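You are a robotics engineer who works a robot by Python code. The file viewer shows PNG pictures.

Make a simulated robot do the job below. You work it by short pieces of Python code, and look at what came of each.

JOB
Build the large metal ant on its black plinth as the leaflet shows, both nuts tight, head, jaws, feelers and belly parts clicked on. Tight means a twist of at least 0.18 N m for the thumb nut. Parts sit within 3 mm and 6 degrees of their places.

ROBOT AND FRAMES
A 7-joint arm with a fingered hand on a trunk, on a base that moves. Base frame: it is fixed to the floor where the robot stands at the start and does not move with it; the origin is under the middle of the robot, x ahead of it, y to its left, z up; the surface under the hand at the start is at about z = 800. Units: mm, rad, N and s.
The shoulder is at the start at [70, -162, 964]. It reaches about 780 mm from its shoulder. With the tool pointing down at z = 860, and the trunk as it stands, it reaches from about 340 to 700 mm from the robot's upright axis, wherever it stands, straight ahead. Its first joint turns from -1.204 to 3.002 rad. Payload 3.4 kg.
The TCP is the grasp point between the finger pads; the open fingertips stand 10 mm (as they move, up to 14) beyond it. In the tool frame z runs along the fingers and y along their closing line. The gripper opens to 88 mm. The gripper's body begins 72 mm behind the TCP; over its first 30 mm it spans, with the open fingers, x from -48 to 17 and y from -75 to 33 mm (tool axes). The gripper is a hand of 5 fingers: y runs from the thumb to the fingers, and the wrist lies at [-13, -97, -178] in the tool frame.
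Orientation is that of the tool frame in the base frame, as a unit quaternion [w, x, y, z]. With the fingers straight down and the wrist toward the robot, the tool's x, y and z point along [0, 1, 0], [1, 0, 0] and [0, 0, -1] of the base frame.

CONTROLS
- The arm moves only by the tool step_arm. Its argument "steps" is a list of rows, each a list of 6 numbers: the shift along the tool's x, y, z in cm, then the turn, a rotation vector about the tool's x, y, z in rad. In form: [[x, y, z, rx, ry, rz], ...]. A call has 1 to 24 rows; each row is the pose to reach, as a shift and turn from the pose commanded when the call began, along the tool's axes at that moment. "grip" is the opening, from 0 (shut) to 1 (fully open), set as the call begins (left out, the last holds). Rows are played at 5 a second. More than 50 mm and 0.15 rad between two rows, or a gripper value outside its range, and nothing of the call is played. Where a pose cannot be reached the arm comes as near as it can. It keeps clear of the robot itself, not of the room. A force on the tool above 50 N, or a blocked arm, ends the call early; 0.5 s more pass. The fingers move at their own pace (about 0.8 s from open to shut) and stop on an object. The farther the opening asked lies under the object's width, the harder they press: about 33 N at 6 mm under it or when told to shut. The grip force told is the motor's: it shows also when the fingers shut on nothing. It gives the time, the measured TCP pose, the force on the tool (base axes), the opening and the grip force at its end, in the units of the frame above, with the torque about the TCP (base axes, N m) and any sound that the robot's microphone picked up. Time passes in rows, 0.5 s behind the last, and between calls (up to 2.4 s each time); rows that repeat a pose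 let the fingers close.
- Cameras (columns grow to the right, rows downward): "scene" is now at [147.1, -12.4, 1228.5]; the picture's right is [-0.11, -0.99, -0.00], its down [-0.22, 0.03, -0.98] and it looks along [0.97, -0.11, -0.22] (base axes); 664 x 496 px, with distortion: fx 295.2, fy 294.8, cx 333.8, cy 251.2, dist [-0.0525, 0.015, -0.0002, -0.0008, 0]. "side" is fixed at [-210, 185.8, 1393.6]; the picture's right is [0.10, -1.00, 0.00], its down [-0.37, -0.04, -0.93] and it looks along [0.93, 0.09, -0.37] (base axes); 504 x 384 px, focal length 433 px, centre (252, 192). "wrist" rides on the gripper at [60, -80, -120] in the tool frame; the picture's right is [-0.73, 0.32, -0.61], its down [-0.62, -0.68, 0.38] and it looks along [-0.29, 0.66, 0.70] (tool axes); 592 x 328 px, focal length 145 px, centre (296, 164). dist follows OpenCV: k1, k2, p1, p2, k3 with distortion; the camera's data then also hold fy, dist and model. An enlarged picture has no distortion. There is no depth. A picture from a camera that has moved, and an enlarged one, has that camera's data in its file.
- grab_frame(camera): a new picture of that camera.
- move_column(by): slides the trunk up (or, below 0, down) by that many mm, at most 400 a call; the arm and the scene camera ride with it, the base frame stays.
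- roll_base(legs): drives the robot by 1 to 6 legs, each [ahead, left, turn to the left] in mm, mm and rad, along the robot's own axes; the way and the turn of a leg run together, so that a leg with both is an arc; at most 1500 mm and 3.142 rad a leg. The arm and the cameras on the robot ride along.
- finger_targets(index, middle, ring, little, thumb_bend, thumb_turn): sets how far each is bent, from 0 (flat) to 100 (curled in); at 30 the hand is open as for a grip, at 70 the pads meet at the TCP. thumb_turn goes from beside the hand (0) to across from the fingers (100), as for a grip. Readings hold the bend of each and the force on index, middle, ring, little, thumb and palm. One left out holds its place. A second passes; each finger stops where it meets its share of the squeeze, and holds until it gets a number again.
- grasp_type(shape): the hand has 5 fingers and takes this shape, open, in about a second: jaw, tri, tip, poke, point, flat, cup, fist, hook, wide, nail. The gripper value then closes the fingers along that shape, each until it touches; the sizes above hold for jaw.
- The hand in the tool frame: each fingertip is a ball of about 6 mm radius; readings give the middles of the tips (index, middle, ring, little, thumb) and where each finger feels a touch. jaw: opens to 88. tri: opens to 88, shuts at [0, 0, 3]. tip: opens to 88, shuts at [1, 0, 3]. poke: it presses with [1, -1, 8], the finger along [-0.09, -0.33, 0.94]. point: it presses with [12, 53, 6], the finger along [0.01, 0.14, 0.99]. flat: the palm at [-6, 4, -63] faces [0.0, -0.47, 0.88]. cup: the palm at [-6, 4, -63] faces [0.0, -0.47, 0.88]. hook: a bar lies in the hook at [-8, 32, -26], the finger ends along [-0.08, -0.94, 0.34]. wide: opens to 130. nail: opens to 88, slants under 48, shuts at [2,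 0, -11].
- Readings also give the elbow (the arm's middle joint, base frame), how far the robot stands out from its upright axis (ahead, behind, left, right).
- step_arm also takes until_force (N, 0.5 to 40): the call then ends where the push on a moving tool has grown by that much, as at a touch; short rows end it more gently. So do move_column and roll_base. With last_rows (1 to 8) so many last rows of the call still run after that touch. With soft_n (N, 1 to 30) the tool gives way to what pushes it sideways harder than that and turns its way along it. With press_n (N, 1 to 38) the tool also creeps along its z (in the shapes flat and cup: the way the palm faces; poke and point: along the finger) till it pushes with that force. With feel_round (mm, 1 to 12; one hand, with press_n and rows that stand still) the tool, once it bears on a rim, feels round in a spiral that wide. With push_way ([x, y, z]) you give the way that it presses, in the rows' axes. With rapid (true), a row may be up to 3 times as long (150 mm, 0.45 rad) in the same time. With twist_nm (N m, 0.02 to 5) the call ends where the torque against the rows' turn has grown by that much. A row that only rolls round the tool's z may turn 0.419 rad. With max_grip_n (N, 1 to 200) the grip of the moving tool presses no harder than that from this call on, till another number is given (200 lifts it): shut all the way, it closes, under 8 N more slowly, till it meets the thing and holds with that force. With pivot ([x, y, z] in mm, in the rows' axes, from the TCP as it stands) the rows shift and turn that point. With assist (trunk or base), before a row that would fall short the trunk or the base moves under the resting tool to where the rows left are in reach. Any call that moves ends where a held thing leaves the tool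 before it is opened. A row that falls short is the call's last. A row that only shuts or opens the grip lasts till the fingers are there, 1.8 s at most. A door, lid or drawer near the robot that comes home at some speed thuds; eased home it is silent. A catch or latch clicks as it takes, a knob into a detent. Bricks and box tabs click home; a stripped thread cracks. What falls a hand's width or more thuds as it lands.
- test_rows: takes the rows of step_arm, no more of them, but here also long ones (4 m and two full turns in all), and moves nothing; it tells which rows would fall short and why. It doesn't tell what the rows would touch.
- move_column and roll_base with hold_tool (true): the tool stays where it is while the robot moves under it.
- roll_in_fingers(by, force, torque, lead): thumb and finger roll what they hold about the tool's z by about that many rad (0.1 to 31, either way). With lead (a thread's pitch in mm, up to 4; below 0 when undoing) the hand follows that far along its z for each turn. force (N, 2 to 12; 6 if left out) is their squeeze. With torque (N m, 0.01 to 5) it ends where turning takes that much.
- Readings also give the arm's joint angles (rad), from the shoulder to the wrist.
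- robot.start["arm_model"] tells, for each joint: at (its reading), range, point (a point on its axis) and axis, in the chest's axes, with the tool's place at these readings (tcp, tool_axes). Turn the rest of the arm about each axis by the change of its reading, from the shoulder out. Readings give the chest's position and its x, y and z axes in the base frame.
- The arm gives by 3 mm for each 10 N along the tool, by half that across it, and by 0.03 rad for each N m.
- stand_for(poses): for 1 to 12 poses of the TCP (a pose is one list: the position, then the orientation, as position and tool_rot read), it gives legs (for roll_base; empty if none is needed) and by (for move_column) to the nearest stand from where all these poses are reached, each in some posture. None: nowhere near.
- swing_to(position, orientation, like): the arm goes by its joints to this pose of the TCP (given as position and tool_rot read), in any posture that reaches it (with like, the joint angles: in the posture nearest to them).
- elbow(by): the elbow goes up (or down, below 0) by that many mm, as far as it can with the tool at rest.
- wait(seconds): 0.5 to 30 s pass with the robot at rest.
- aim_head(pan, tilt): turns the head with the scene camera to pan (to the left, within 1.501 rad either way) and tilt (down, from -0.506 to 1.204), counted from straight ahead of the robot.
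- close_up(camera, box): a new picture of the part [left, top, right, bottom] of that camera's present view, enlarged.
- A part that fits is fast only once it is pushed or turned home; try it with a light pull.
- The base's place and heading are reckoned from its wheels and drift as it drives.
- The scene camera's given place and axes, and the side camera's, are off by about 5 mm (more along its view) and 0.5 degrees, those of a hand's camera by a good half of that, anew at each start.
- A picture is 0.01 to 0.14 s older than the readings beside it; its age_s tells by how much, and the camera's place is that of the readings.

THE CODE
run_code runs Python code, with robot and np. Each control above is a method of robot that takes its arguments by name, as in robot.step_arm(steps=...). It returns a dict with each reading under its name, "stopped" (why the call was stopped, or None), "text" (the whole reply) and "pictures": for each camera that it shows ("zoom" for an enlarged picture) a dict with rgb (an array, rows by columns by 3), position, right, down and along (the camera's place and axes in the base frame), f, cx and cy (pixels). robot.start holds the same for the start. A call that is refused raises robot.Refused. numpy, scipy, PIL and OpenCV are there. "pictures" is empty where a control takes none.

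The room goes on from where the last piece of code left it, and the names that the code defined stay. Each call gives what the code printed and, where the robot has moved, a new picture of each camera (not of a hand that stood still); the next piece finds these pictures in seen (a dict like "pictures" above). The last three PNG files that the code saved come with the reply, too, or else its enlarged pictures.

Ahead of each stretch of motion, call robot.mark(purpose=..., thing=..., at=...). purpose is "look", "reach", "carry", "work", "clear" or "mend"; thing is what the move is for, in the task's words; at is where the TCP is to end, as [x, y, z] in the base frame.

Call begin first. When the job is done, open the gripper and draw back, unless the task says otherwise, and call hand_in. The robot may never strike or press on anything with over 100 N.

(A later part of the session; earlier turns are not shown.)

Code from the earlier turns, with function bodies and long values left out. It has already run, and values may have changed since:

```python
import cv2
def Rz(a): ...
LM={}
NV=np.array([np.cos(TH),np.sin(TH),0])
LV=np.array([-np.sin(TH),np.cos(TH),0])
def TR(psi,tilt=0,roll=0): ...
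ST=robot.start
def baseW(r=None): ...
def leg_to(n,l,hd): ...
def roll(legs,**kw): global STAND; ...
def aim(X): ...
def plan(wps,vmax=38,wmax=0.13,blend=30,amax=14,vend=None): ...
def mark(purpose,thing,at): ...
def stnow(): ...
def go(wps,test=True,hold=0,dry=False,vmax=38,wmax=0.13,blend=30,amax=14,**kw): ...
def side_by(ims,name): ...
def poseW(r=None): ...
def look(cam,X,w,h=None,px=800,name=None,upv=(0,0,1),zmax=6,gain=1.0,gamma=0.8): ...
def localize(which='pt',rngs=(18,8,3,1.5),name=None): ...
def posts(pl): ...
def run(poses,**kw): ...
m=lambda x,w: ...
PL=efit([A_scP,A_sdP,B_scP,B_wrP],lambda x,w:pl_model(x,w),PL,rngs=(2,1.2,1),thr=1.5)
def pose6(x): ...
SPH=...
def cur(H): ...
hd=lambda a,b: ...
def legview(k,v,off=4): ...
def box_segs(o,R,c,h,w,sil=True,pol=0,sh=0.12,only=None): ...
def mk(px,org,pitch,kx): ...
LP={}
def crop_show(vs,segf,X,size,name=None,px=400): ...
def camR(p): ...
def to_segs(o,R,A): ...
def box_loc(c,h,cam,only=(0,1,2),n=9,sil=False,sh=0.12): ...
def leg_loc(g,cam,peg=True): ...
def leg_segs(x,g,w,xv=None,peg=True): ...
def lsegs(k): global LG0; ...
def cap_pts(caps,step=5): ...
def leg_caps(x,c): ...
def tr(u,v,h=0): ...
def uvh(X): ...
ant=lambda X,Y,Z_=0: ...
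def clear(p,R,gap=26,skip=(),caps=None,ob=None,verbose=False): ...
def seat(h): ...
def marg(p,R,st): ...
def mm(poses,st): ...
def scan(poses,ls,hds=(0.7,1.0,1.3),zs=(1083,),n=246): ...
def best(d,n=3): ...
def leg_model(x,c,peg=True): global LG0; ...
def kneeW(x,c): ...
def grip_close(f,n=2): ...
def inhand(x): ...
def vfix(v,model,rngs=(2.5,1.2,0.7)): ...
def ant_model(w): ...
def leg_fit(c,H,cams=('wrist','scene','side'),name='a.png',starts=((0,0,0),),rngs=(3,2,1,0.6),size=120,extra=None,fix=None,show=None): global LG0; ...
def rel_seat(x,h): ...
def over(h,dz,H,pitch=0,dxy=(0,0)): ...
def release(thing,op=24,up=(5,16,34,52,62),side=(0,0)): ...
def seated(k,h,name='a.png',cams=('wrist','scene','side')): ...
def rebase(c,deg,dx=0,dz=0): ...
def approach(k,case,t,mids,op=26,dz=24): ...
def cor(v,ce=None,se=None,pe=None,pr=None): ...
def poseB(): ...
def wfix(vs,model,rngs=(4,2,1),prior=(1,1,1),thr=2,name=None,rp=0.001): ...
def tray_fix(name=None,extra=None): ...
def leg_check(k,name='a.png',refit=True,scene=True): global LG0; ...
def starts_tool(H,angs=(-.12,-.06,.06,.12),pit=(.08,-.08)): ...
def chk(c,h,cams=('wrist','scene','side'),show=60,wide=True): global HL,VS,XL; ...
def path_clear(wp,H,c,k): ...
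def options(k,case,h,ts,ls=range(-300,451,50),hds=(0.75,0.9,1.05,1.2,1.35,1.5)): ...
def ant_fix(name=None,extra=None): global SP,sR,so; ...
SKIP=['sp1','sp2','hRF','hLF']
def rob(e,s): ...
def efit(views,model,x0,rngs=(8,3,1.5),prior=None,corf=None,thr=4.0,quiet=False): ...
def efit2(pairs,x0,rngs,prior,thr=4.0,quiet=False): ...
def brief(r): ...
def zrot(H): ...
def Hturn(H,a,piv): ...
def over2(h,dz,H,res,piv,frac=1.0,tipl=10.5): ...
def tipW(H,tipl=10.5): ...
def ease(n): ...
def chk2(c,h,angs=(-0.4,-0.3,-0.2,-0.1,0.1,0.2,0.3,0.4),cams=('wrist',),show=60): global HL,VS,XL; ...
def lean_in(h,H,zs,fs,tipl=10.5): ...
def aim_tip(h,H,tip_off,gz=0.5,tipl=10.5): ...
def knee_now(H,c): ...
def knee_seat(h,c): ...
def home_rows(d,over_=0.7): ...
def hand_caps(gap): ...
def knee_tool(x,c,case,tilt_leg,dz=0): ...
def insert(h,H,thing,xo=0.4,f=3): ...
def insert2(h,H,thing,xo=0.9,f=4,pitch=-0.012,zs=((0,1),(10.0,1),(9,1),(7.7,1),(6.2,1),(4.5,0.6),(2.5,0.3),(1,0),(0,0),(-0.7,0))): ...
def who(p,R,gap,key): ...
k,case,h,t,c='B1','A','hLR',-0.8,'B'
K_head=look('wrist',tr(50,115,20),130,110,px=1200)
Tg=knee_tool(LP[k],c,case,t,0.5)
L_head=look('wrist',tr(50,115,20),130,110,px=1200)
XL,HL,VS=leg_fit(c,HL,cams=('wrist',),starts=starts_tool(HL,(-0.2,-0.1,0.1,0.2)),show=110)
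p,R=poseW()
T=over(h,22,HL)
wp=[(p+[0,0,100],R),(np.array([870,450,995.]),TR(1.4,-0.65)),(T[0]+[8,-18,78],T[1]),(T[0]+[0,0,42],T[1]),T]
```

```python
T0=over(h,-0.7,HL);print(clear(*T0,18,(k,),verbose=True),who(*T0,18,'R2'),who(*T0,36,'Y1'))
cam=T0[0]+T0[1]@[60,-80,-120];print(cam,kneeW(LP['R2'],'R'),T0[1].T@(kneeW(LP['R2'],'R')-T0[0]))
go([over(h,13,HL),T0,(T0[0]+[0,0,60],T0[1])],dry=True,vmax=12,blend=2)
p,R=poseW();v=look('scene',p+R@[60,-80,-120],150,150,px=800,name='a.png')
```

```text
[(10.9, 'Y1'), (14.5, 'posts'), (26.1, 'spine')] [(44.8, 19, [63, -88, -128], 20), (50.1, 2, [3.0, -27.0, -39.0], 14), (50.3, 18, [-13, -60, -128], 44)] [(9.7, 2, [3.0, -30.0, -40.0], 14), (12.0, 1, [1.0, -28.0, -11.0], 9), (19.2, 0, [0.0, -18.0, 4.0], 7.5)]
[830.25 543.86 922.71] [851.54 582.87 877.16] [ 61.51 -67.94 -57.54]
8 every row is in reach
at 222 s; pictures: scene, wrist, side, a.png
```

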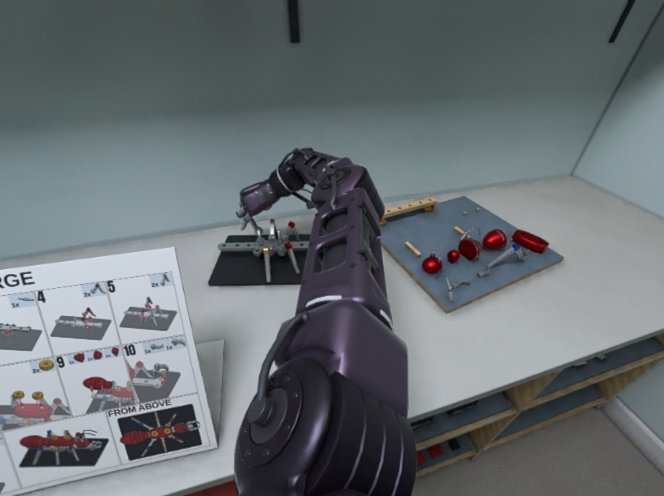

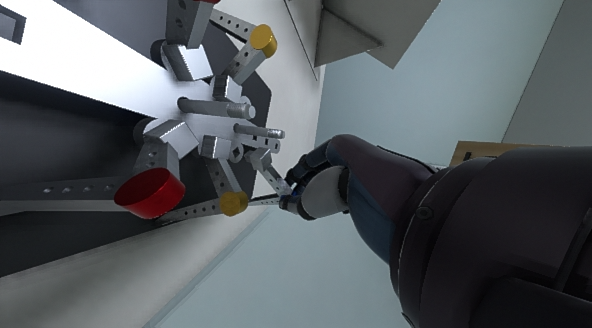

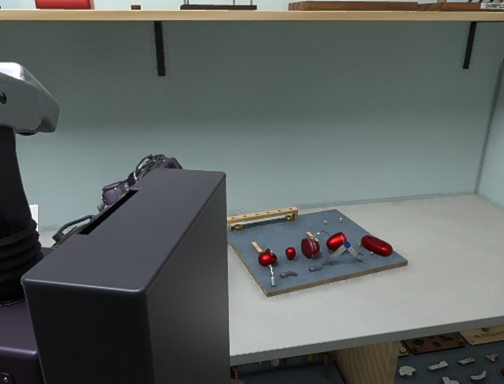

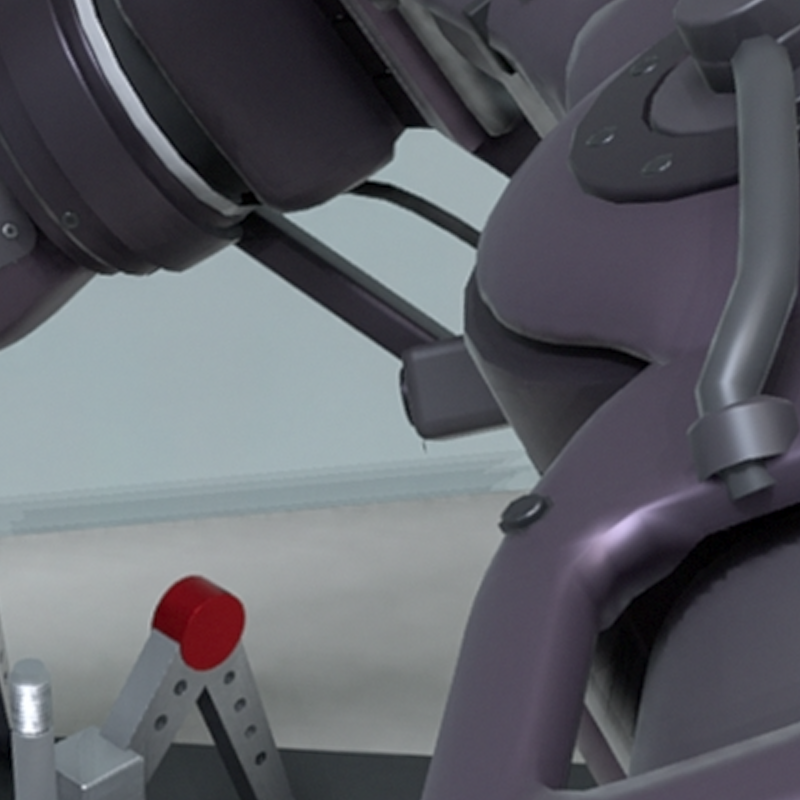

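```python
r=go([over(h,13.3,HL,pitch=-0.012,dxy=(0.9,0))],amax=5,vmax=10,wmax=0.05);chk2(c,h,angs=(-0.1,0.1),cams=('wrist','scene'),show=60)
```

```text
stopped: no | time_s=222.8 force=[-0.3, 0.1, -0.7] gripper_width=1.8 finger forces=[4.1, 6.4, 0.0, 0.0, 10.4, 0.0] joint angles=[0.83, 1.72, -1.35, 0.79, -0.13, 1.05, 0.49] elbow [ 709.  245. 1092.]
   > touch: [[6.6, 3.7, 3.0], [-7.7, 3.2, 2.7], -, -, [-0.8, -5.8, 3.5]]
   at [853.89 691.25 890.16] off [-1.13 -0.17 -0.73] deg [-0.16 -0.    0.22]
efit n 331 median 0.07 inliers 0.91 | hand fix [0.56 0.68 0.74] [0.08 0.05 0.05] spine moved [ 0.02 -0.06] 0.04
view fixes [[-0.26, 0.08]]
335; 335; 335; 335; 335; efit n 387 median 0.07 inliers 0.92 | leg [825.97 662.04 860.48] [44.75 -0.51 -0.18] knee in tool [-3.09 -1.73  3.42]
peg root in socket frame [ 0.3   0.81 13.36] tip [0.4  0.78 2.86] yaw,pitch,roll [ 0.25 -0.51 -0.18]
[7.1, 7.5, 3.9] [-1.1, -9.6, 2.7] leg y in tool [-0.1   0.99  0.02]
at 223 s; pictures: scene, wrist, side, a.png
```

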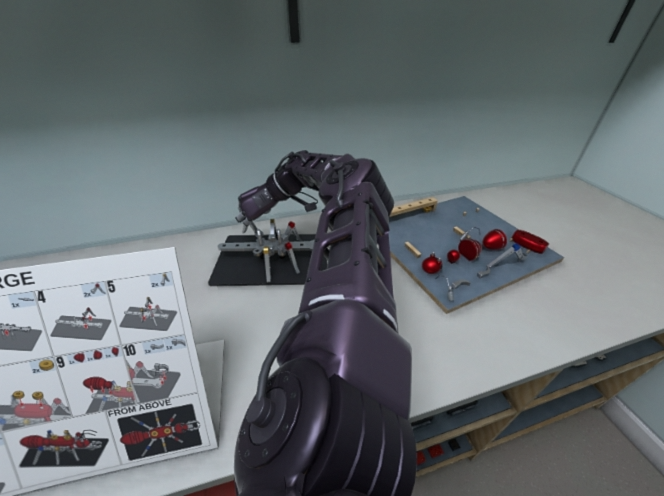

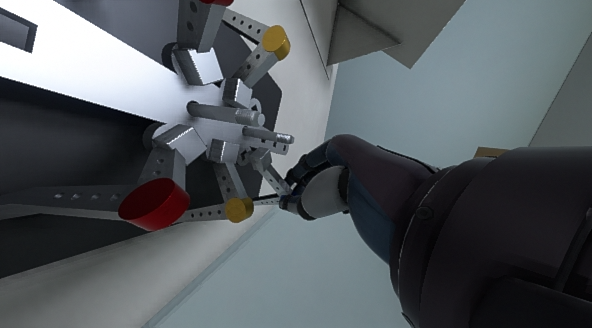

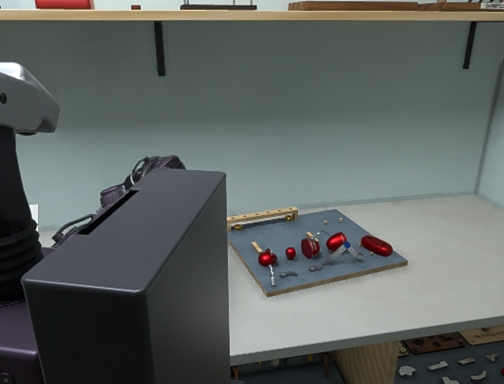

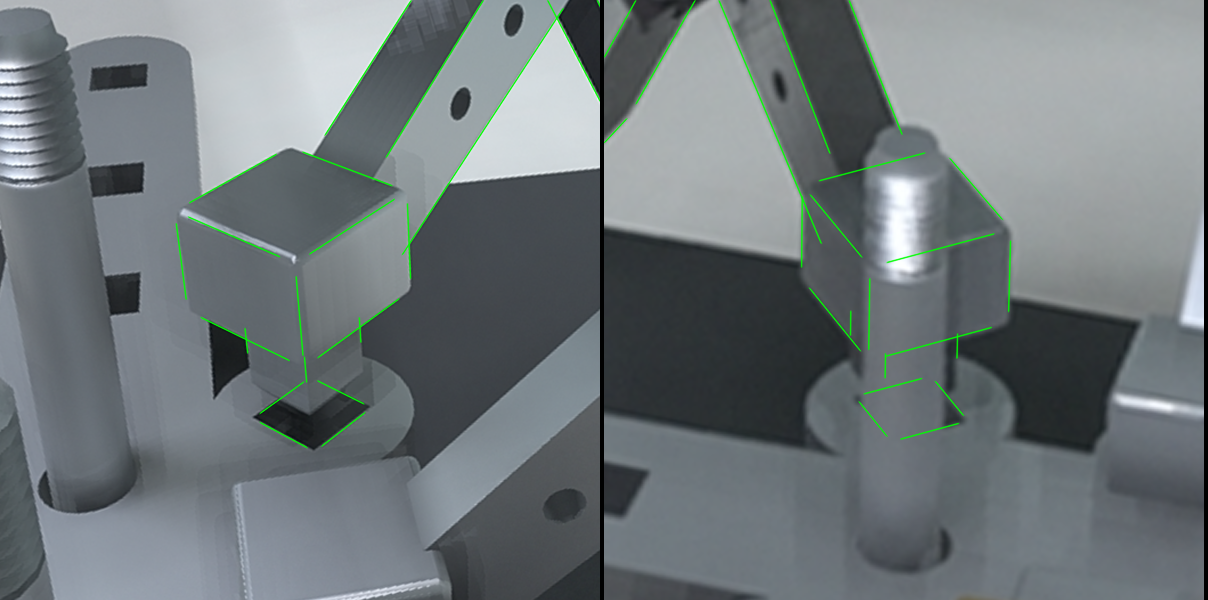

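```python
def insert2(h,H,thing,xo=0.9,f=4,pitch=-0.012,zs=((0,1),(11.2,1),(10.0,1),(8.8,1),(7.5,1),(6,1),(4.2,0.6),(2.4,0.3),(1,0),(0,0),(-0.8,0))):
    z0=(pose6(cur(H))[0]-ant(*SPH[h]))[2];mark('work',thing,over(h,0,H)[0])
    ps=[over(h,max(z0-0.7,min(z0,11.3)) if i==0 else min(z,z0),H,pitch=pitch*w,dxy=(xo*w,0)) for i,(z,w) in enumerate(zs)]
    return run(ps,until_force=f)
r=insert2(h,HL,'blue leg');chk2(c,h,angs=(-0.1,0.1),cams=('wrist','scene'),show=60)
```

```text
stopped: no | time_s=225.3 force=[0.6, 0.6, 0.1] gripper_width=1.8 finger forces=[3.9, 6.5, 0.1, 0.0, 10.5, 0.0] joint angles=[0.82, 1.7, -1.39, 0.78, -0.08, 1.04, 0.47] elbow [ 711.  250. 1087.]
   > touch: [[7.5, 4.1, 3.2], [-7.8, 2.6, 2.9], -, -, [-2.4, -6.5, 2.9]]
   at [854.18 691.82 877.24] off [-0.45  0.87  0.91] deg [-0.15  0.11 -0.28]
efit n 336 median 0.06 inliers 0.88 | hand fix [-1.54  0.65 -0.84] [0.1  0.06 0.01] spine moved [-0.12 -0.06] 0.20
view fixes [[0.04, 0.28]]
279; 280; 280; 280; 281; efit n 336 median 0.07 inliers 0.90 | leg [825.59 661.34 847.55] [45.24  0.33 -0.58] knee in tool [-3.57 -1.82  3.43]
peg root in socket frame [-0.3   0.41  0.43] tip [ -0.36   0.3  -10.07] yaw,pitch,roll [ 0.54  0.33 -0.58]
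[7.1, 7.5, 3.9] [-1.1, -9.6, 2.7] leg y in tool [-0.08  1.    0.01]
at 225 s; pictures: scene, wrist, side, a.png
```

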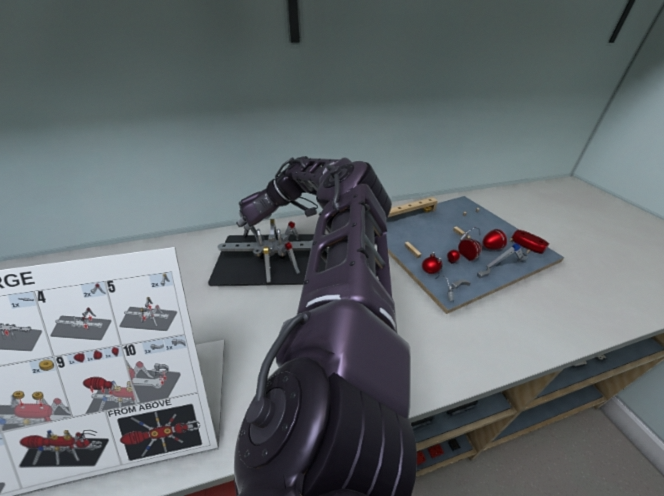

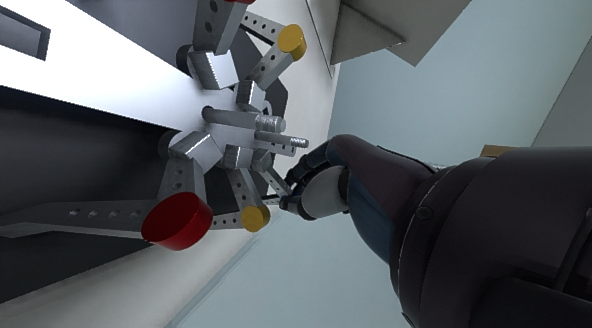

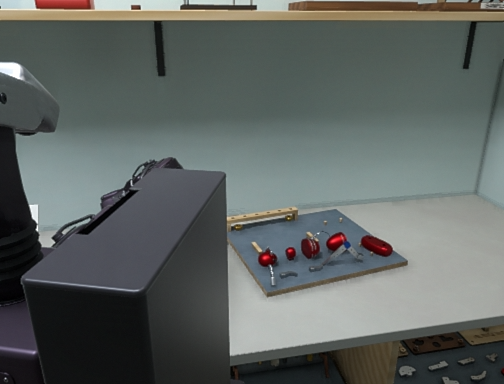

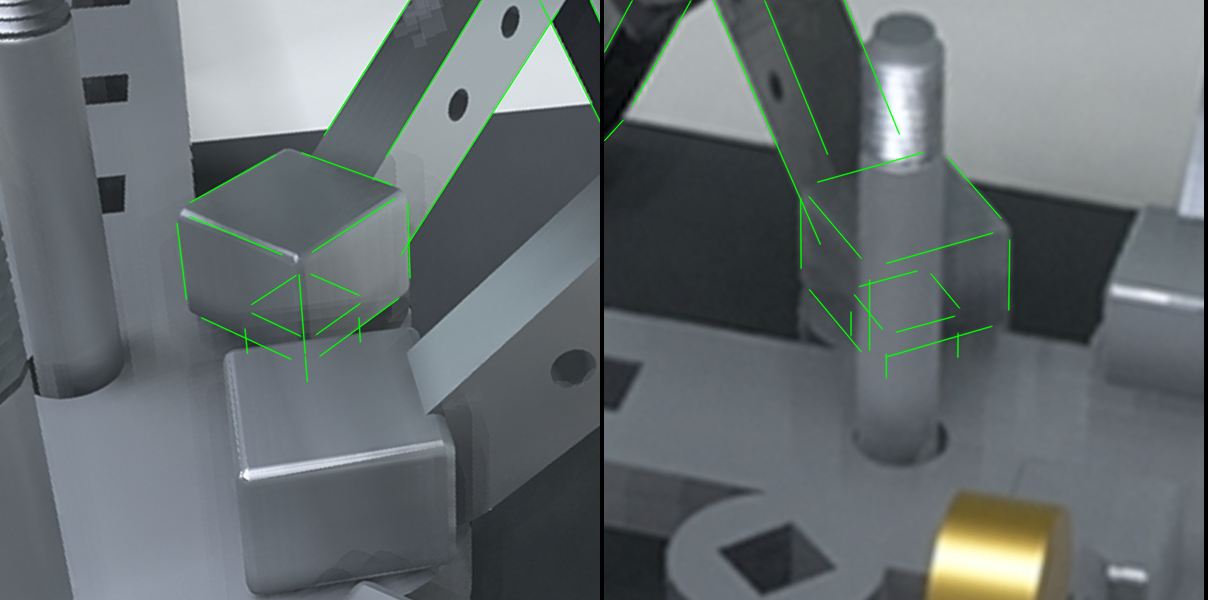

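```python
SKIP.append('hLR');release('blue leg',op=22); seated('B1','hLR',cams=('wrist','scene'))
TH0=(LM['th1']+LM['th2'])/2;print(TH0,LM['th1'],LM['th2'])
M_sc=look('scene',TH0-[0,0,13],130,100,px=800,gamma=0.7);M_sd=look('side',TH0-[0,0,13],130,100,px=800,gamma=0.7);side_by([M_sc['rgb'],M_sd['rgb']],'b.png')
```

```text
stopped: no | time_s=228.2 force=[0.1, -0.4, 0.0] gripper_width=22.5 finger forces=[0.1, 0.0, 0.1, 0.0, 0.0, 0.0] joint angles=[0.78, 1.78, -1.14, 0.81, -0.3, 1.11, 0.65] elbow [ 703.  241. 1108.]
   at [853.27 691.   938.32]
efit n 356 median 0.06 inliers 0.95 | hand fix [-0.28  0.02  0.56] [ 0.02 -0.01 -0.03] spine moved [-0.05 -0.06] -0.00
view fixes [[-0.16, 0.1]]
efit n 463 median 0.08 inliers 0.97 | leg [825.56 661.37 847.3 ] [45.01  0.19 -0.04] knee in tool [40.25  2.18 47.85]
peg root in socket frame [-0.22  0.47  0.18] tip [ -0.26   0.46 -10.32] yaw,pitch,roll [ 0.3   0.19 -0.04]
[861.77 -51.81 841.72] [879.58 -35.9  841.87] [843.97 -67.72 841.57]
at 228 s; pictures: scene, wrist, side, a.png, b.png
```

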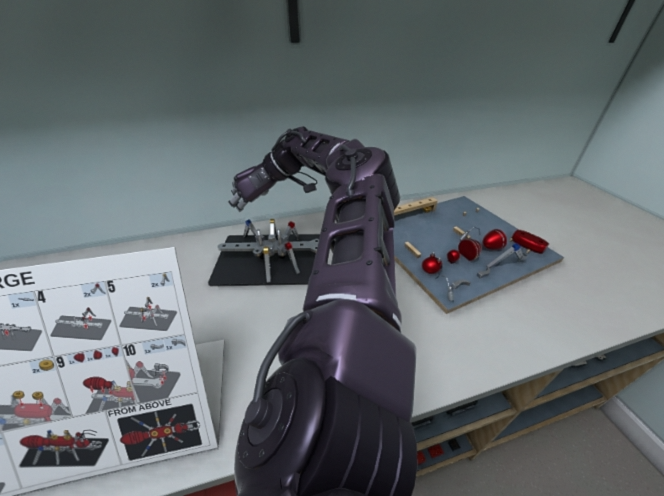

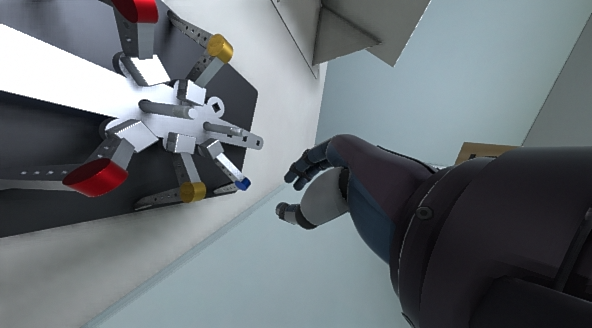

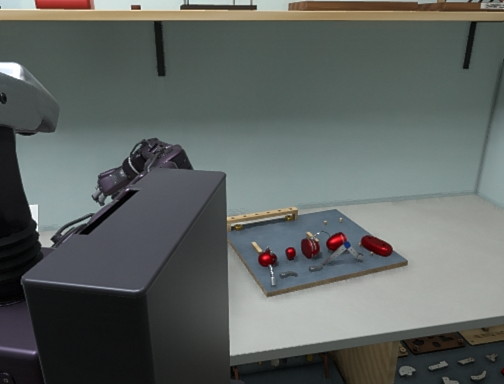

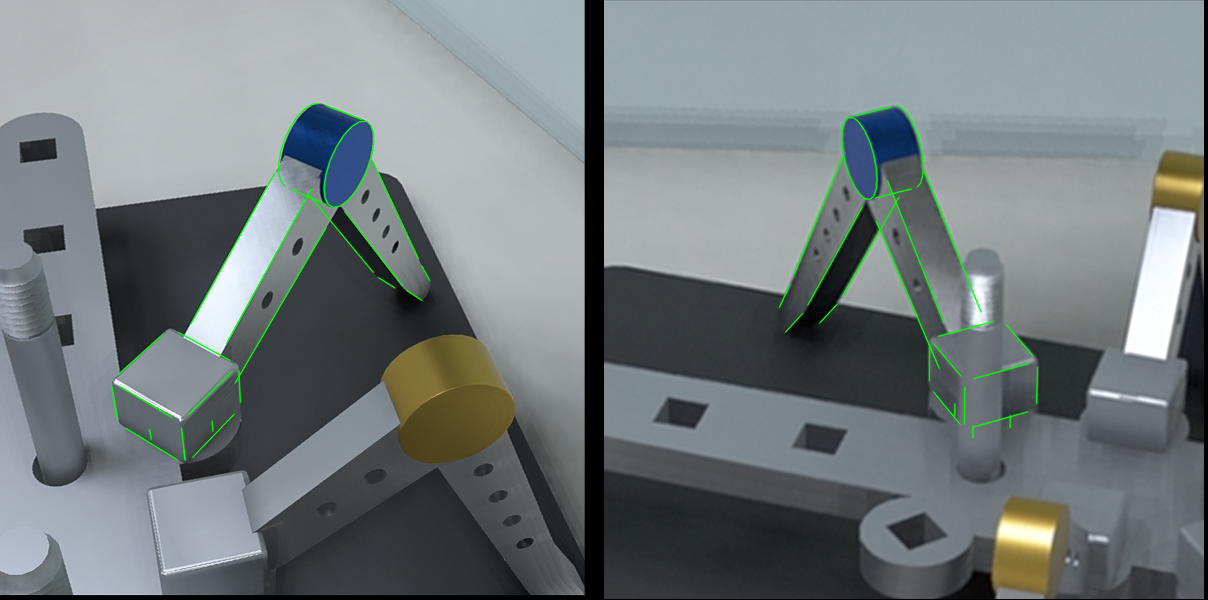

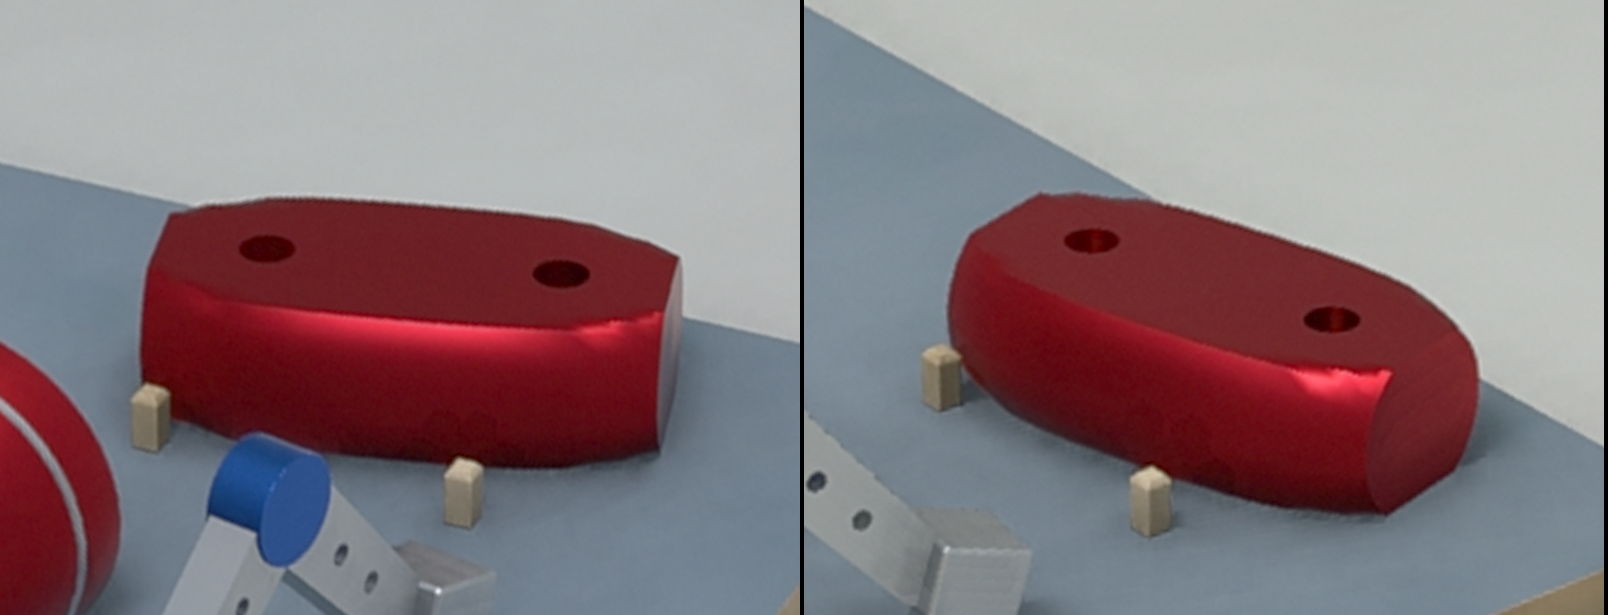

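```python
ax=LM['th1']-LM['th2'];psiT=np.arctan2(ax[1],ax[0]);print(psiT,tr(44.2,329,13),tr(214.1,333.3,13))
PC=np.mean(posts(PL),0);PC=np.array([PC[0],PC[1],0]);print(PC)
ls=range(0,451,50);hds=(0.3,0.5,0.7,0.9,1.1,1.3)
def both(pk,pl,n=4):
    a=scan(pk,ls,hds=hds);b=scan(pl,ls,hds=hds);c_={s:min(a[s],b[s]) for s in b};print(' pick',best(a,2),'place',best(b,2),'\n both',best(c_,n));return c_
res={}
for nm,p1,p2 in (('len',psiT,1.617),('cross-',psiT-np.pi/2,0.047),('cross+',psiT+np.pi/2,3.19)):
    pk=[(np.array([TH0[0],TH0[1],z]),TR(p1)) for z in (832,930)];pl=[(PC+[0,0,z],TR(p2)) for z in (875,940)];print(nm);res[nm]=both(pk,pl)
for t_ in (-0.3,0):
    print('B2',t_);res[t_]=both([knee_tool(LP['B2'],'B','B',t_,dz) for dz in (0,80)],[knee_tool(seat('hRR'),'B','B',t_,dz) for dz in (0,55)])
    for nm in ('len','cross-'): print(nm,best({s:min(res[nm][s],res[t_][s]) for s in res[nm]},4))
```

```text
0.7292062704259903 [947.92 338.91 828.91] [1027.46  188.72  828.91]
[805.86 631.07   0.  ]
len
 pick [((0, 0.3, 1083), 0.53), ((100, 0.9, 1083), 0.52)] place [((200, 1.1, 1083), 0.41), ((150, 1.3, 1083), 0.4)] 
 both [((100, 1.3, 1083), 0.18), ((150, 1.1, 1083), 0.12), ((150, 1.3, 1083), 0.01), ((0, 0.3, 1083), -1.0)]
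cross-
 pick [((200, 0.9, 1083), 0.5), ((250, 0.9, 1083), 0.49)] place [((450, 1.3, 1083), 0.48), ((400, 1.3, 1083), 0.46)] 
 both [((250, 0.9, 1083), 0.25), ((250, 0.7, 1083), 0.23), ((200, 0.9, 1083), 0.23), ((300, 0.7, 1083), 0.22)]
cross+
 pick [((0, 0.3, 1083), -1.0), ((0, 0.5, 1083), -1.0)] place [((0, 0.3, 1083), -1.0), ((0, 0.5, 1083), -1.0)] 
 both [((0, 0.3, 1083), -1.0), ((0, 0.5, 1083), -1.0), ((0, 0.7, 1083), -1.0), ((0, 0.9, 1083), -1.0)]
B2 -0.3
 pick [((300, 0.7, 1083), 0.55), ((250, 0.7, 1083), 0.55)] place [((450, 1.3, 1083), 0.59), ((450, 0.3, 1083), 0.55)] 
 both [((300, 0.7, 1083), 0.46), ((250, 0.7, 1083), 0.42), ((350, 0.7, 1083), 0.41), ((300, 0.5, 1083), 0.39)]
len [((150, 1.1, 1083), 0.1), ((150, 1.3, 1083), 0.01), ((0, 0.3, 1083), -1.0), ((0, 0.5, 1083), -1.0)]
cross- [((250, 0.9, 1083), 0.25), ((250, 0.7, 1083), 0.23), ((200, 0.9, 1083), 0.23), ((300, 0.7, 1083), 0.22)]
B2 0
 pick [((100, 0.7, 1083), 0.57), ((150, 0.7, 1083), 0.57)] place [((400, 0.5, 1083), 0.61), ((400, 0.7, 1083), 0.58)] 
 both [((250, 0.7, 1083), 0.5), ((250, 0.9, 1083), 0.38), ((300, 0.7, 1083), 0.38), ((250, 1.1, 1083), 0.35)]
len [((100, 1.3, 1083), 0.15), ((150, 1.1, 1083), 0.12), ((150, 1.3, 1083), 0.01), ((0, 0.3, 1083), -1.0)]
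cross- [((250, 0.9, 1083), 0.25), ((250, 0.7, 1083), 0.23), ((200, 0.9, 1083), 0.23), ((300, 0.7, 1083), 0.22)]
at 228 s; pictures: none, as the robot has not moved
```

```python
def legs_to(n,l,hd,parts=2):
    p,h0=baseW();tgt=NV*n+LV*l;out=[];h_=h0
    for i in range(parts):
        d=Rz(-h_)@((tgt-p)/parts);th=(hd-h0)/parts
        M=np.array([[np.sin(th),-(1-np.cos(th))],[1-np.cos(th),np.sin(th)]])/th if abs(th)>1e-4 else np.eye(2)
        a=np.linalg.solve(M,d[:2]);out.append([float(a[0]),float(a[1]),float(th)]);h_+=th
    return out
def via(s1,cands):
    s0=stnow();sts=[tuple(np.array(s0)*(1-f)+np.array(s1)*f) for f in (0,.33,.67,1)]
    for P,psi,tl in cands: print(P,psi,tl,[round(float(mm([(np.array(P,float),TR(psi,tl))],s)),2) for s in sts])
via((246,250,0.8,1083),[(P,psi,tl) for P in ((830,400,1000),(820,300,990),(810,220,990)) for psi in (1.2,0.8,0.4) for tl in (-0.4,)])
print(legs_to(245,250,0.8))
wp=[(poseW()[0]+[0,-40,45],poseW()[1]),(np.array([820,300,990.]),TR(0.8,-0.4))];go(wp,dry=True);print(min(clear(*a,36) for a in plan(wp)))
```

```text
(830, 400, 1000) 1.2 -0.4 [0.17, 0.39, 0.56, 0.41]
(830, 400, 1000) 0.8 -0.4 [0.14, 0.37, 0.48, 0.29]
(830, 400, 1000) 0.4 -0.4 [0.17, 0.35, 0.28, 0.1]
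(820, 300, 990) 1.2 -0.4 [0.23, 0.25, 0.48, 0.55]
(820, 300, 990) 0.8 -0.4 [0.25, 0.24, 0.47, 0.56]
(820, 300, 990) 0.4 -0.4 [0.15, 0.26, 0.4, -1.0]
(810, 220, 990) 1.2 -0.4 [0.16, 0.23, 0.39, 0.58]
(810, 220, 990) 0.8 -0.4 [0.14, 0.14, 0.38, 0.57]
(810, 220, 990) 0.4 -0.4 [0.23, 0.14, 0.37, 0.42]
[[-49.302135545943216, -28.81629242319861, -0.34770328360843983], [-36.53293886920931, -43.89104300410811, -0.34770328360843983]]
17 every row is in reach
[(50.0, 'B1')]
at 228 s; pictures: scene, wrist, side
```

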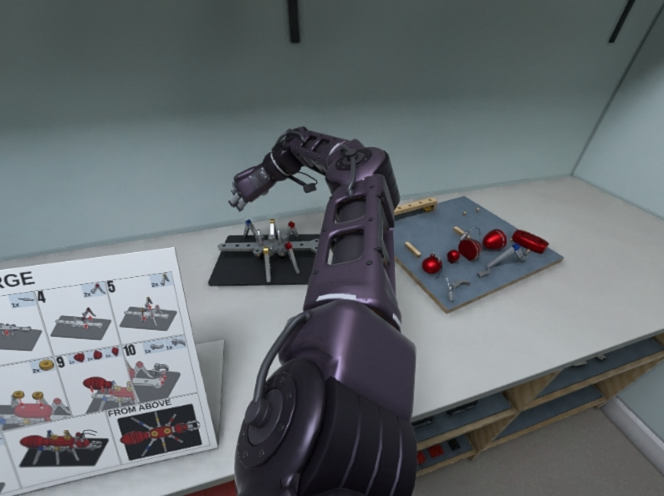

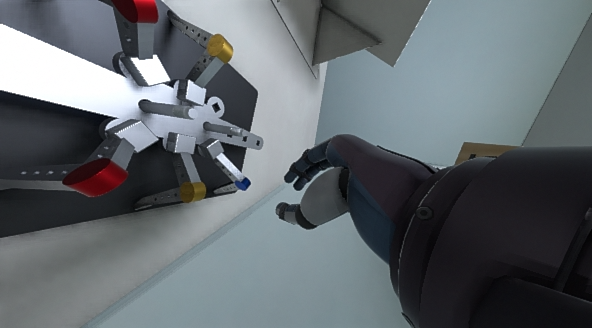

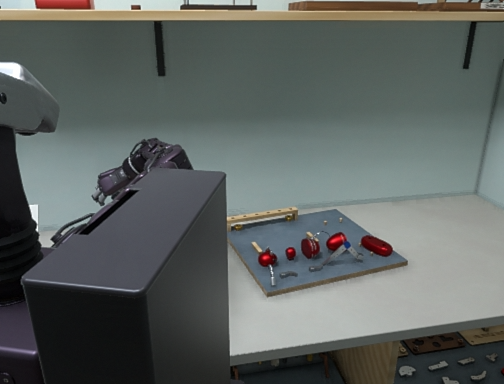

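```python
k,case,h,t,c='B2','B','hRR',-0.1,'B'
mark('reach','blue leg',kneeW(LP[k],c))
r=go(wp,blend=25)
r=roll(legs_to(245,250,0.8),hold_tool=True)
r=aim([850,400,830]);vs=localize('pt',rngs=(14,6,3,1.5),name='a.png');print(poseW(),stnow())
```

```text
stopped: no | time_s=232.0 force=[-0.3, -0.4, -0.4] gripper_width=22.5 finger forces=[0.1, 0.0, 0.1, 0.1, 0.0, 0.1] joint angles=[0.54, 2.56, -1.95, 1.45, 0.48, 0.46, 1.34] elbow [ 553.  169. 1276.]
   at [822.6  298.9  987.36] off [ 2.6  -1.1  -2.64] deg [ 0.28 -0.25  0.11]
stopped: no | time_s=237.1 force=[-0.2, 0.3, 0.5] gripper_width=22.5 finger forces=[0.1, 0.0, 0.0, 0.0, 0.1, 0.1] joint angles=[-0.06, 2.57, -0.94, 1.86, 0.48, 0.09, 1.6] elbow [ 555.   77. 1318.]
   > cut short: leg 2
stand 7 [248.66 278.81   0.  ] 1.0004065672168796
efit n 221 median 0.03 inliers 0.98 | stand 7 change [-0.15 -3.37] -0.3173129994444187 base [248.46 279.28   0.  ] 0.9948684106171956
(array([822.5 , 299.82, 987.68]), array([[-0.66,  0.69,  0.28],
       [ 0.64,  0.72, -0.26],
       [-0.39,  0.01, -0.92]])) (np.float64(248.4608913799498), np.float64(279.276385959853), np.float64(0.9948684106171956), 1073.3)
at 238 s; pictures: scene, wrist, side, a.png
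```

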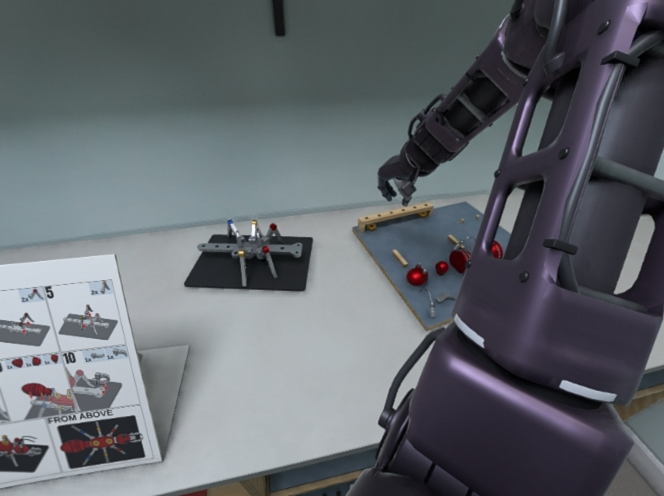

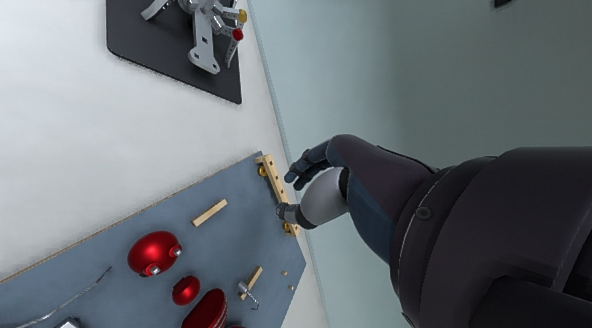

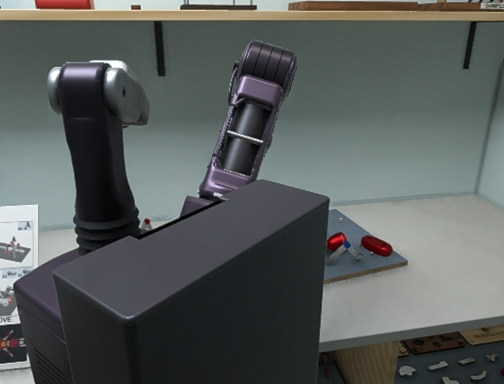

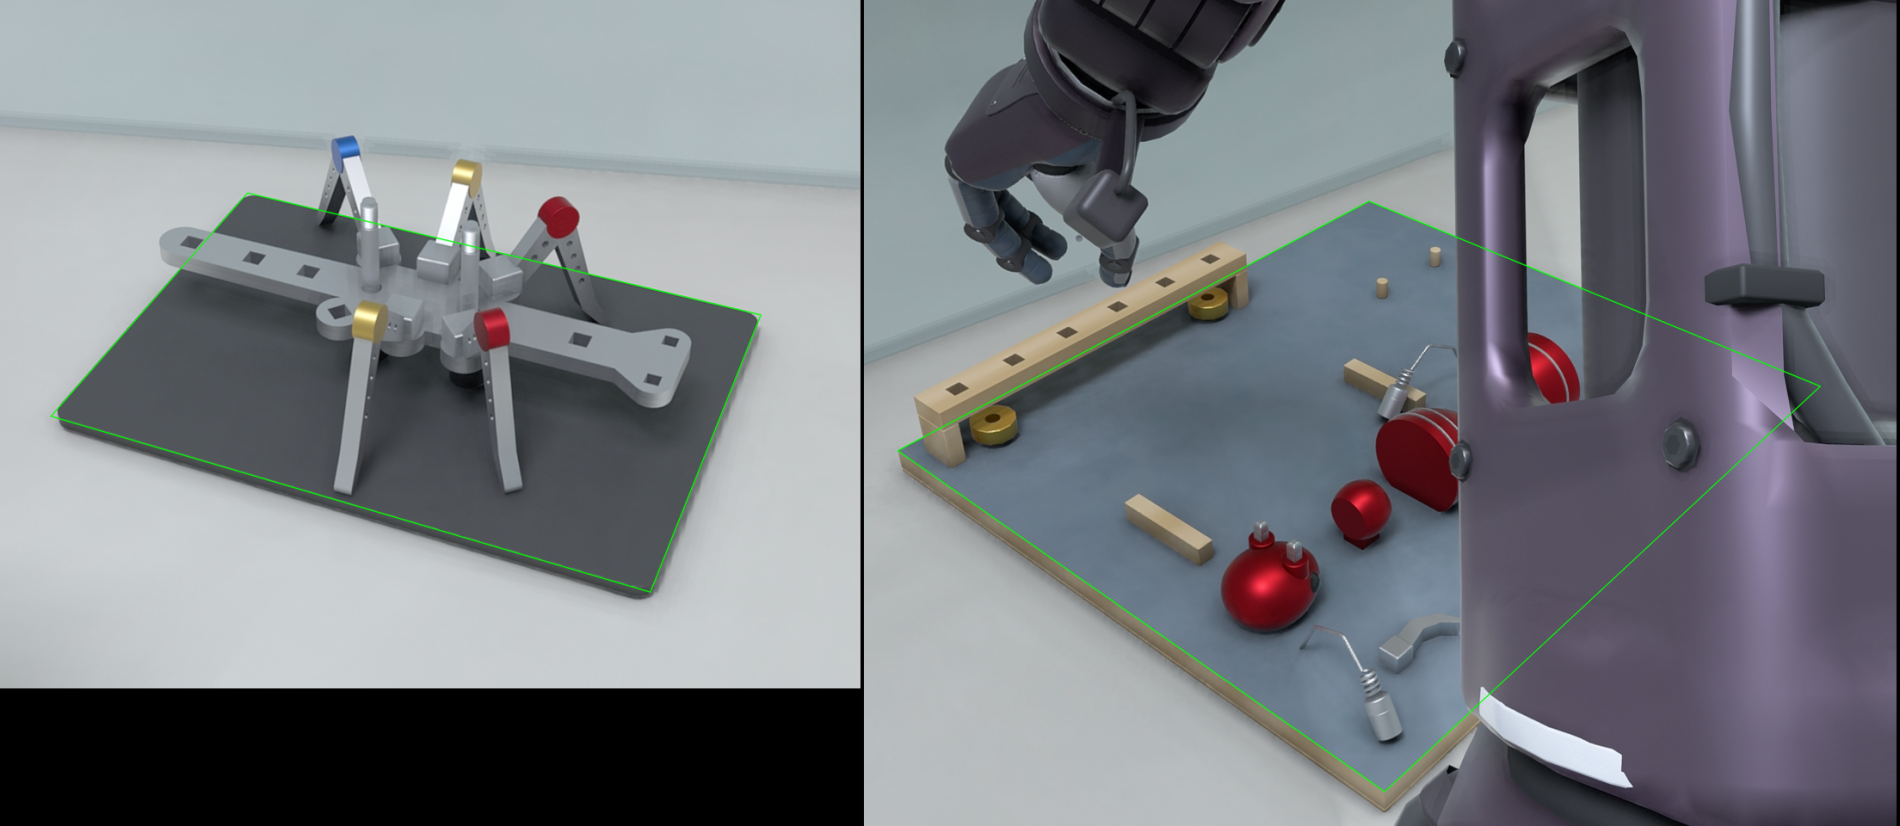

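```python
print([l for l in ST['text'].split('\n') if 'short' in l or 'stopped' in l])
print([(j['range']) for j in robot.start['arm_model']['joints']] if 'joints' in robot.start['arm_model'] else robot.start['arm_model'])
r=roll([leg_to(245,250,0.8)])
vs=localize('pt',rngs=(14,6,3,1.5),name='a.png');print(poseW(),stnow())
Tg=knee_tool(LP[k],c,case,t,1.0);wp=[(Tg[0]+[0,0,75],Tg[1]),(Tg[0]+[0,0,24],Tg[1])];print(min(clear(*a,36,skip=(k,)) for a in plan(wp)));go(wp+[Tg],dry=True,blend=22)
```

```text
[]
{'at': [2.50717, 0.41347, -1.9703, 1.21981, 1.92004, -1.41005, 0.72414], 'range': [[-1.15192, 2.96706], [-0.40143, 2.56563], [-2.56563, 2.56563], [0.03491, 2.51327], [-2.86234, 2.86234], [-1.41372, 1.41372], [-3.00197, 3.00197]], 'point': [[69.3, -93.8, 0.2], [69.3, -160.4, 0.3], [119.5, -197.6, 68.7], [252.0, -260.2, 230.3], [318.7, -224.5, 275.9], [440.5, -108.3, 332.1], [473.7, -108.4, 288.2]], 'axis': [[0.0, -1.0, 0.0013], [0.8058, -0.0008, -0.5922], [0.5423, -0.4009, 0.7384], [-0.6498, 0.357, 0.671], [0.6866, 0.6544, 0.3167], [0.5287, -0.7485, 0.4003], [0.6025, -0.0013, -0.7982]], 'slides': [False, False, False, False, False, False, False], 'tcp': [537.6, -96.0, 154.3], 'tool_axes': [[0.0001, 1.0, -0.0016], [1.0, -0.0001, 0.0008], [0.0008, -0.0016, -1.0]]}
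stopped: no | time_s=239.8 force=[-0.6, -0.5, 0.3] gripper_width=22.5 finger forces=[0.1, 0.0, 0.1, 0.0, 0.0, 0.1] joint angles=[-0.06, 2.57, -0.94, 1.86, 0.48, 0.09, 1.6] elbow [ 505.   -9. 1320.]
stand 8 [246.06 247.38   0.  ] 0.8028684106171956
efit n 337 median 0.05 inliers 0.84 | stand 8 change [ 0.42 -1.13] -0.08869886142554097 base [246.34 247.2    0.  ] 0.8013203234425497
(array([807.73, 140.93, 987.68]), array([[-0.52,  0.82,  0.23],
       [ 0.76,  0.57, -0.32],
       [-0.39,  0.  , -0.92]])) (np.float64(246.3436669867009), np.float64(247.20146583625313), np.float64(0.8013203234425497), 1073.0)
[(38.5, 'bel2')]
10 every row is in reach
at 240 s; pictures: scene, wrist, side, a.png
```

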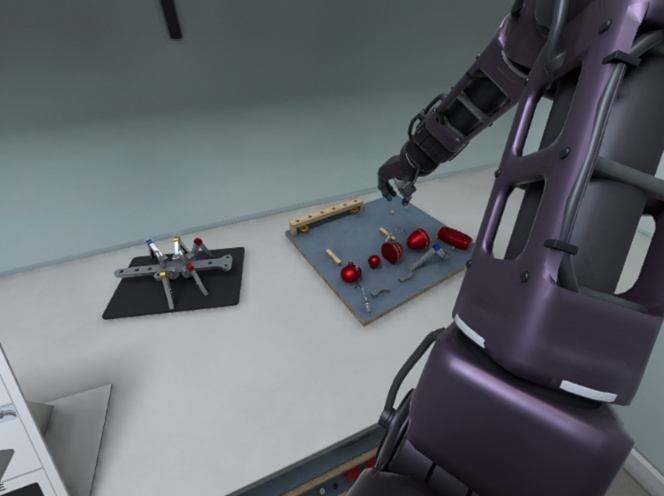

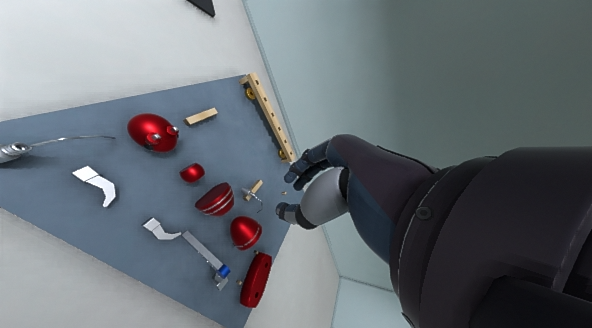

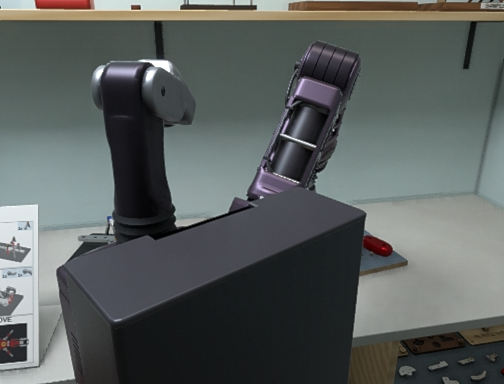

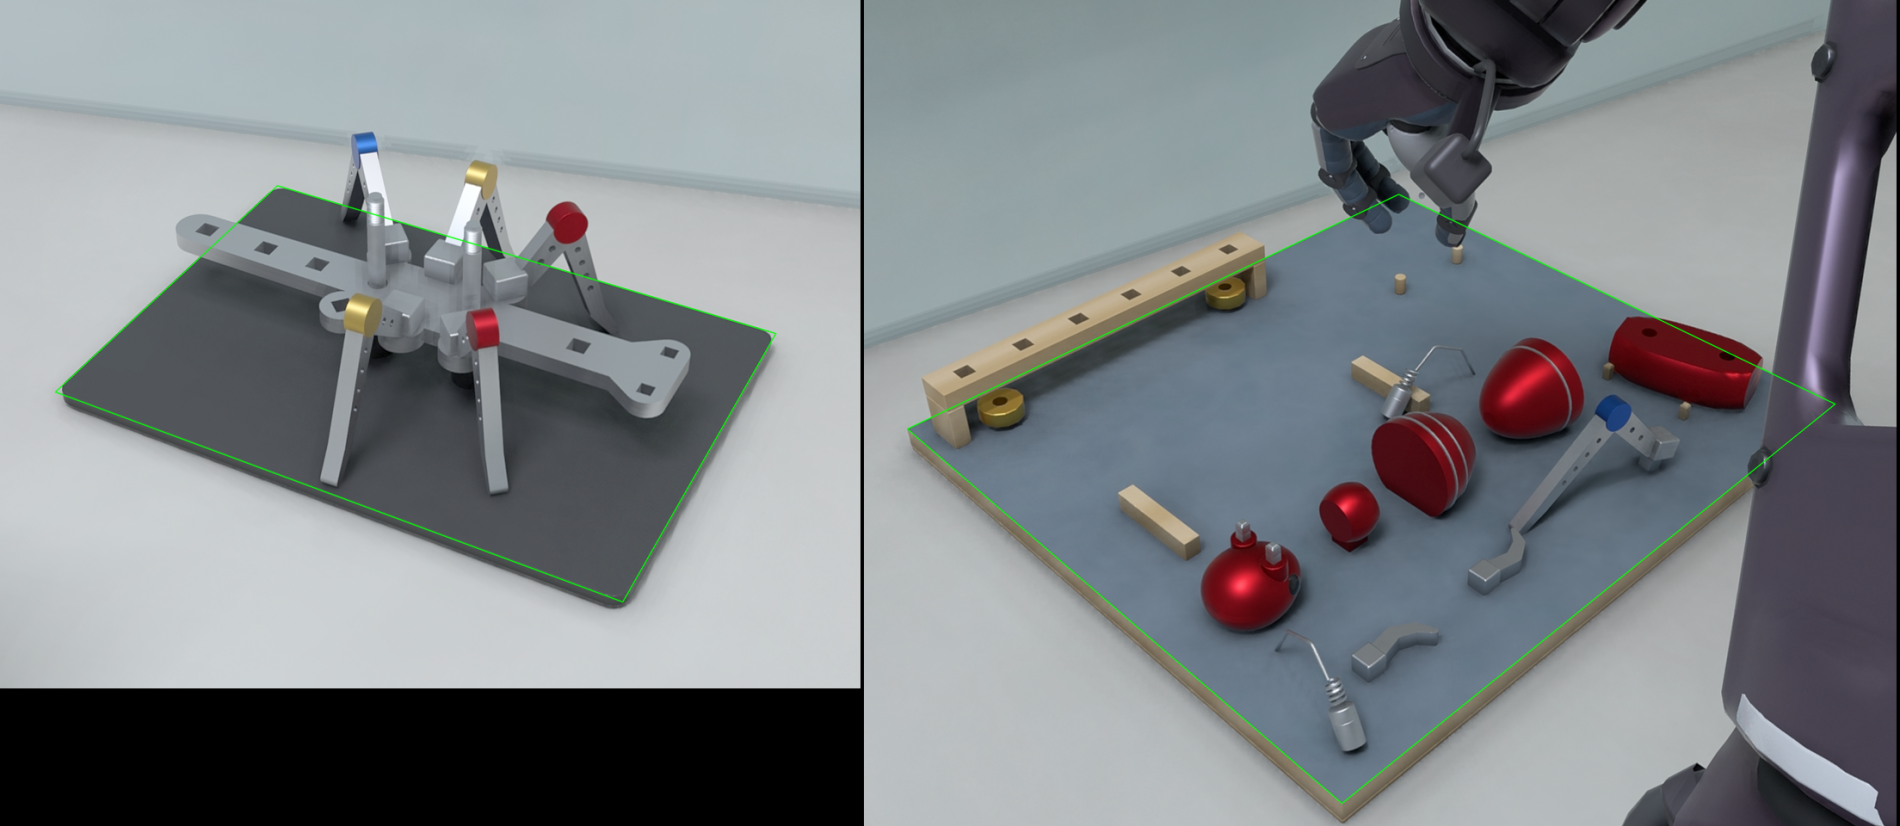

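```python
tray_fix();N_wr=look('wrist',tr(170,100,10),420,260,px=1700);N_sc=look('scene',tr(130,100,10),300,200,px=1300)
PINCH=np.array([1.0,-1.5,-0.7])
Tg=knee_tool(LP[k],c,case,t,1.0);wp=[(Tg[0]+[0,0,70],Tg[1]),(Tg[0]+[0,0,27],Tg[1])]
go(wp,blend=25);leg_check(k,scene=True)
```

```text
efit n 228 median 0.05 inliers 0.98 | hand pose fix [ 0.15 -0.3   0.12] [ 0.02 -0.09 -0.09] (was [ 0.35  0.31 -0.32] )
stopped: no | time_s=242.1 force=[-0.1, 0.2, -0.1] gripper_width=22.5 finger forces=[0.0, 0.0, 0.1, 0.1, 0.0, 0.1] joint angles=[0.1, 2.2, -1.35, 1.46, 0.62, 0.58, 1.76] elbow [ 504. -101. 1231.]
   at [785.79  37.4  895.16] off [ 0.5  -0.83 -0.79] deg [ 0.09 -0.19  0.11]
efit n 202 median 0.04 inliers 0.93 | hand pose fix [-0.74 -1.48 -0.58] [-0.08 -0.05  0.07] (was [-0.2  -0.34 -0.64] )
efit n 351 median 0.09 inliers 0.92 | leg moved [-0.43 -0.22  0.32] [-0.01 -0.07 -0.13]
knee in tool [-2.13 -1.41 26.12] leg y in tool [ 0. -1. -0.] tips [[7.2, 17.4, 2.9], [-0.2, -17.9, 1.6]]
at 242 s; pictures: scene, wrist, side, a.png
```

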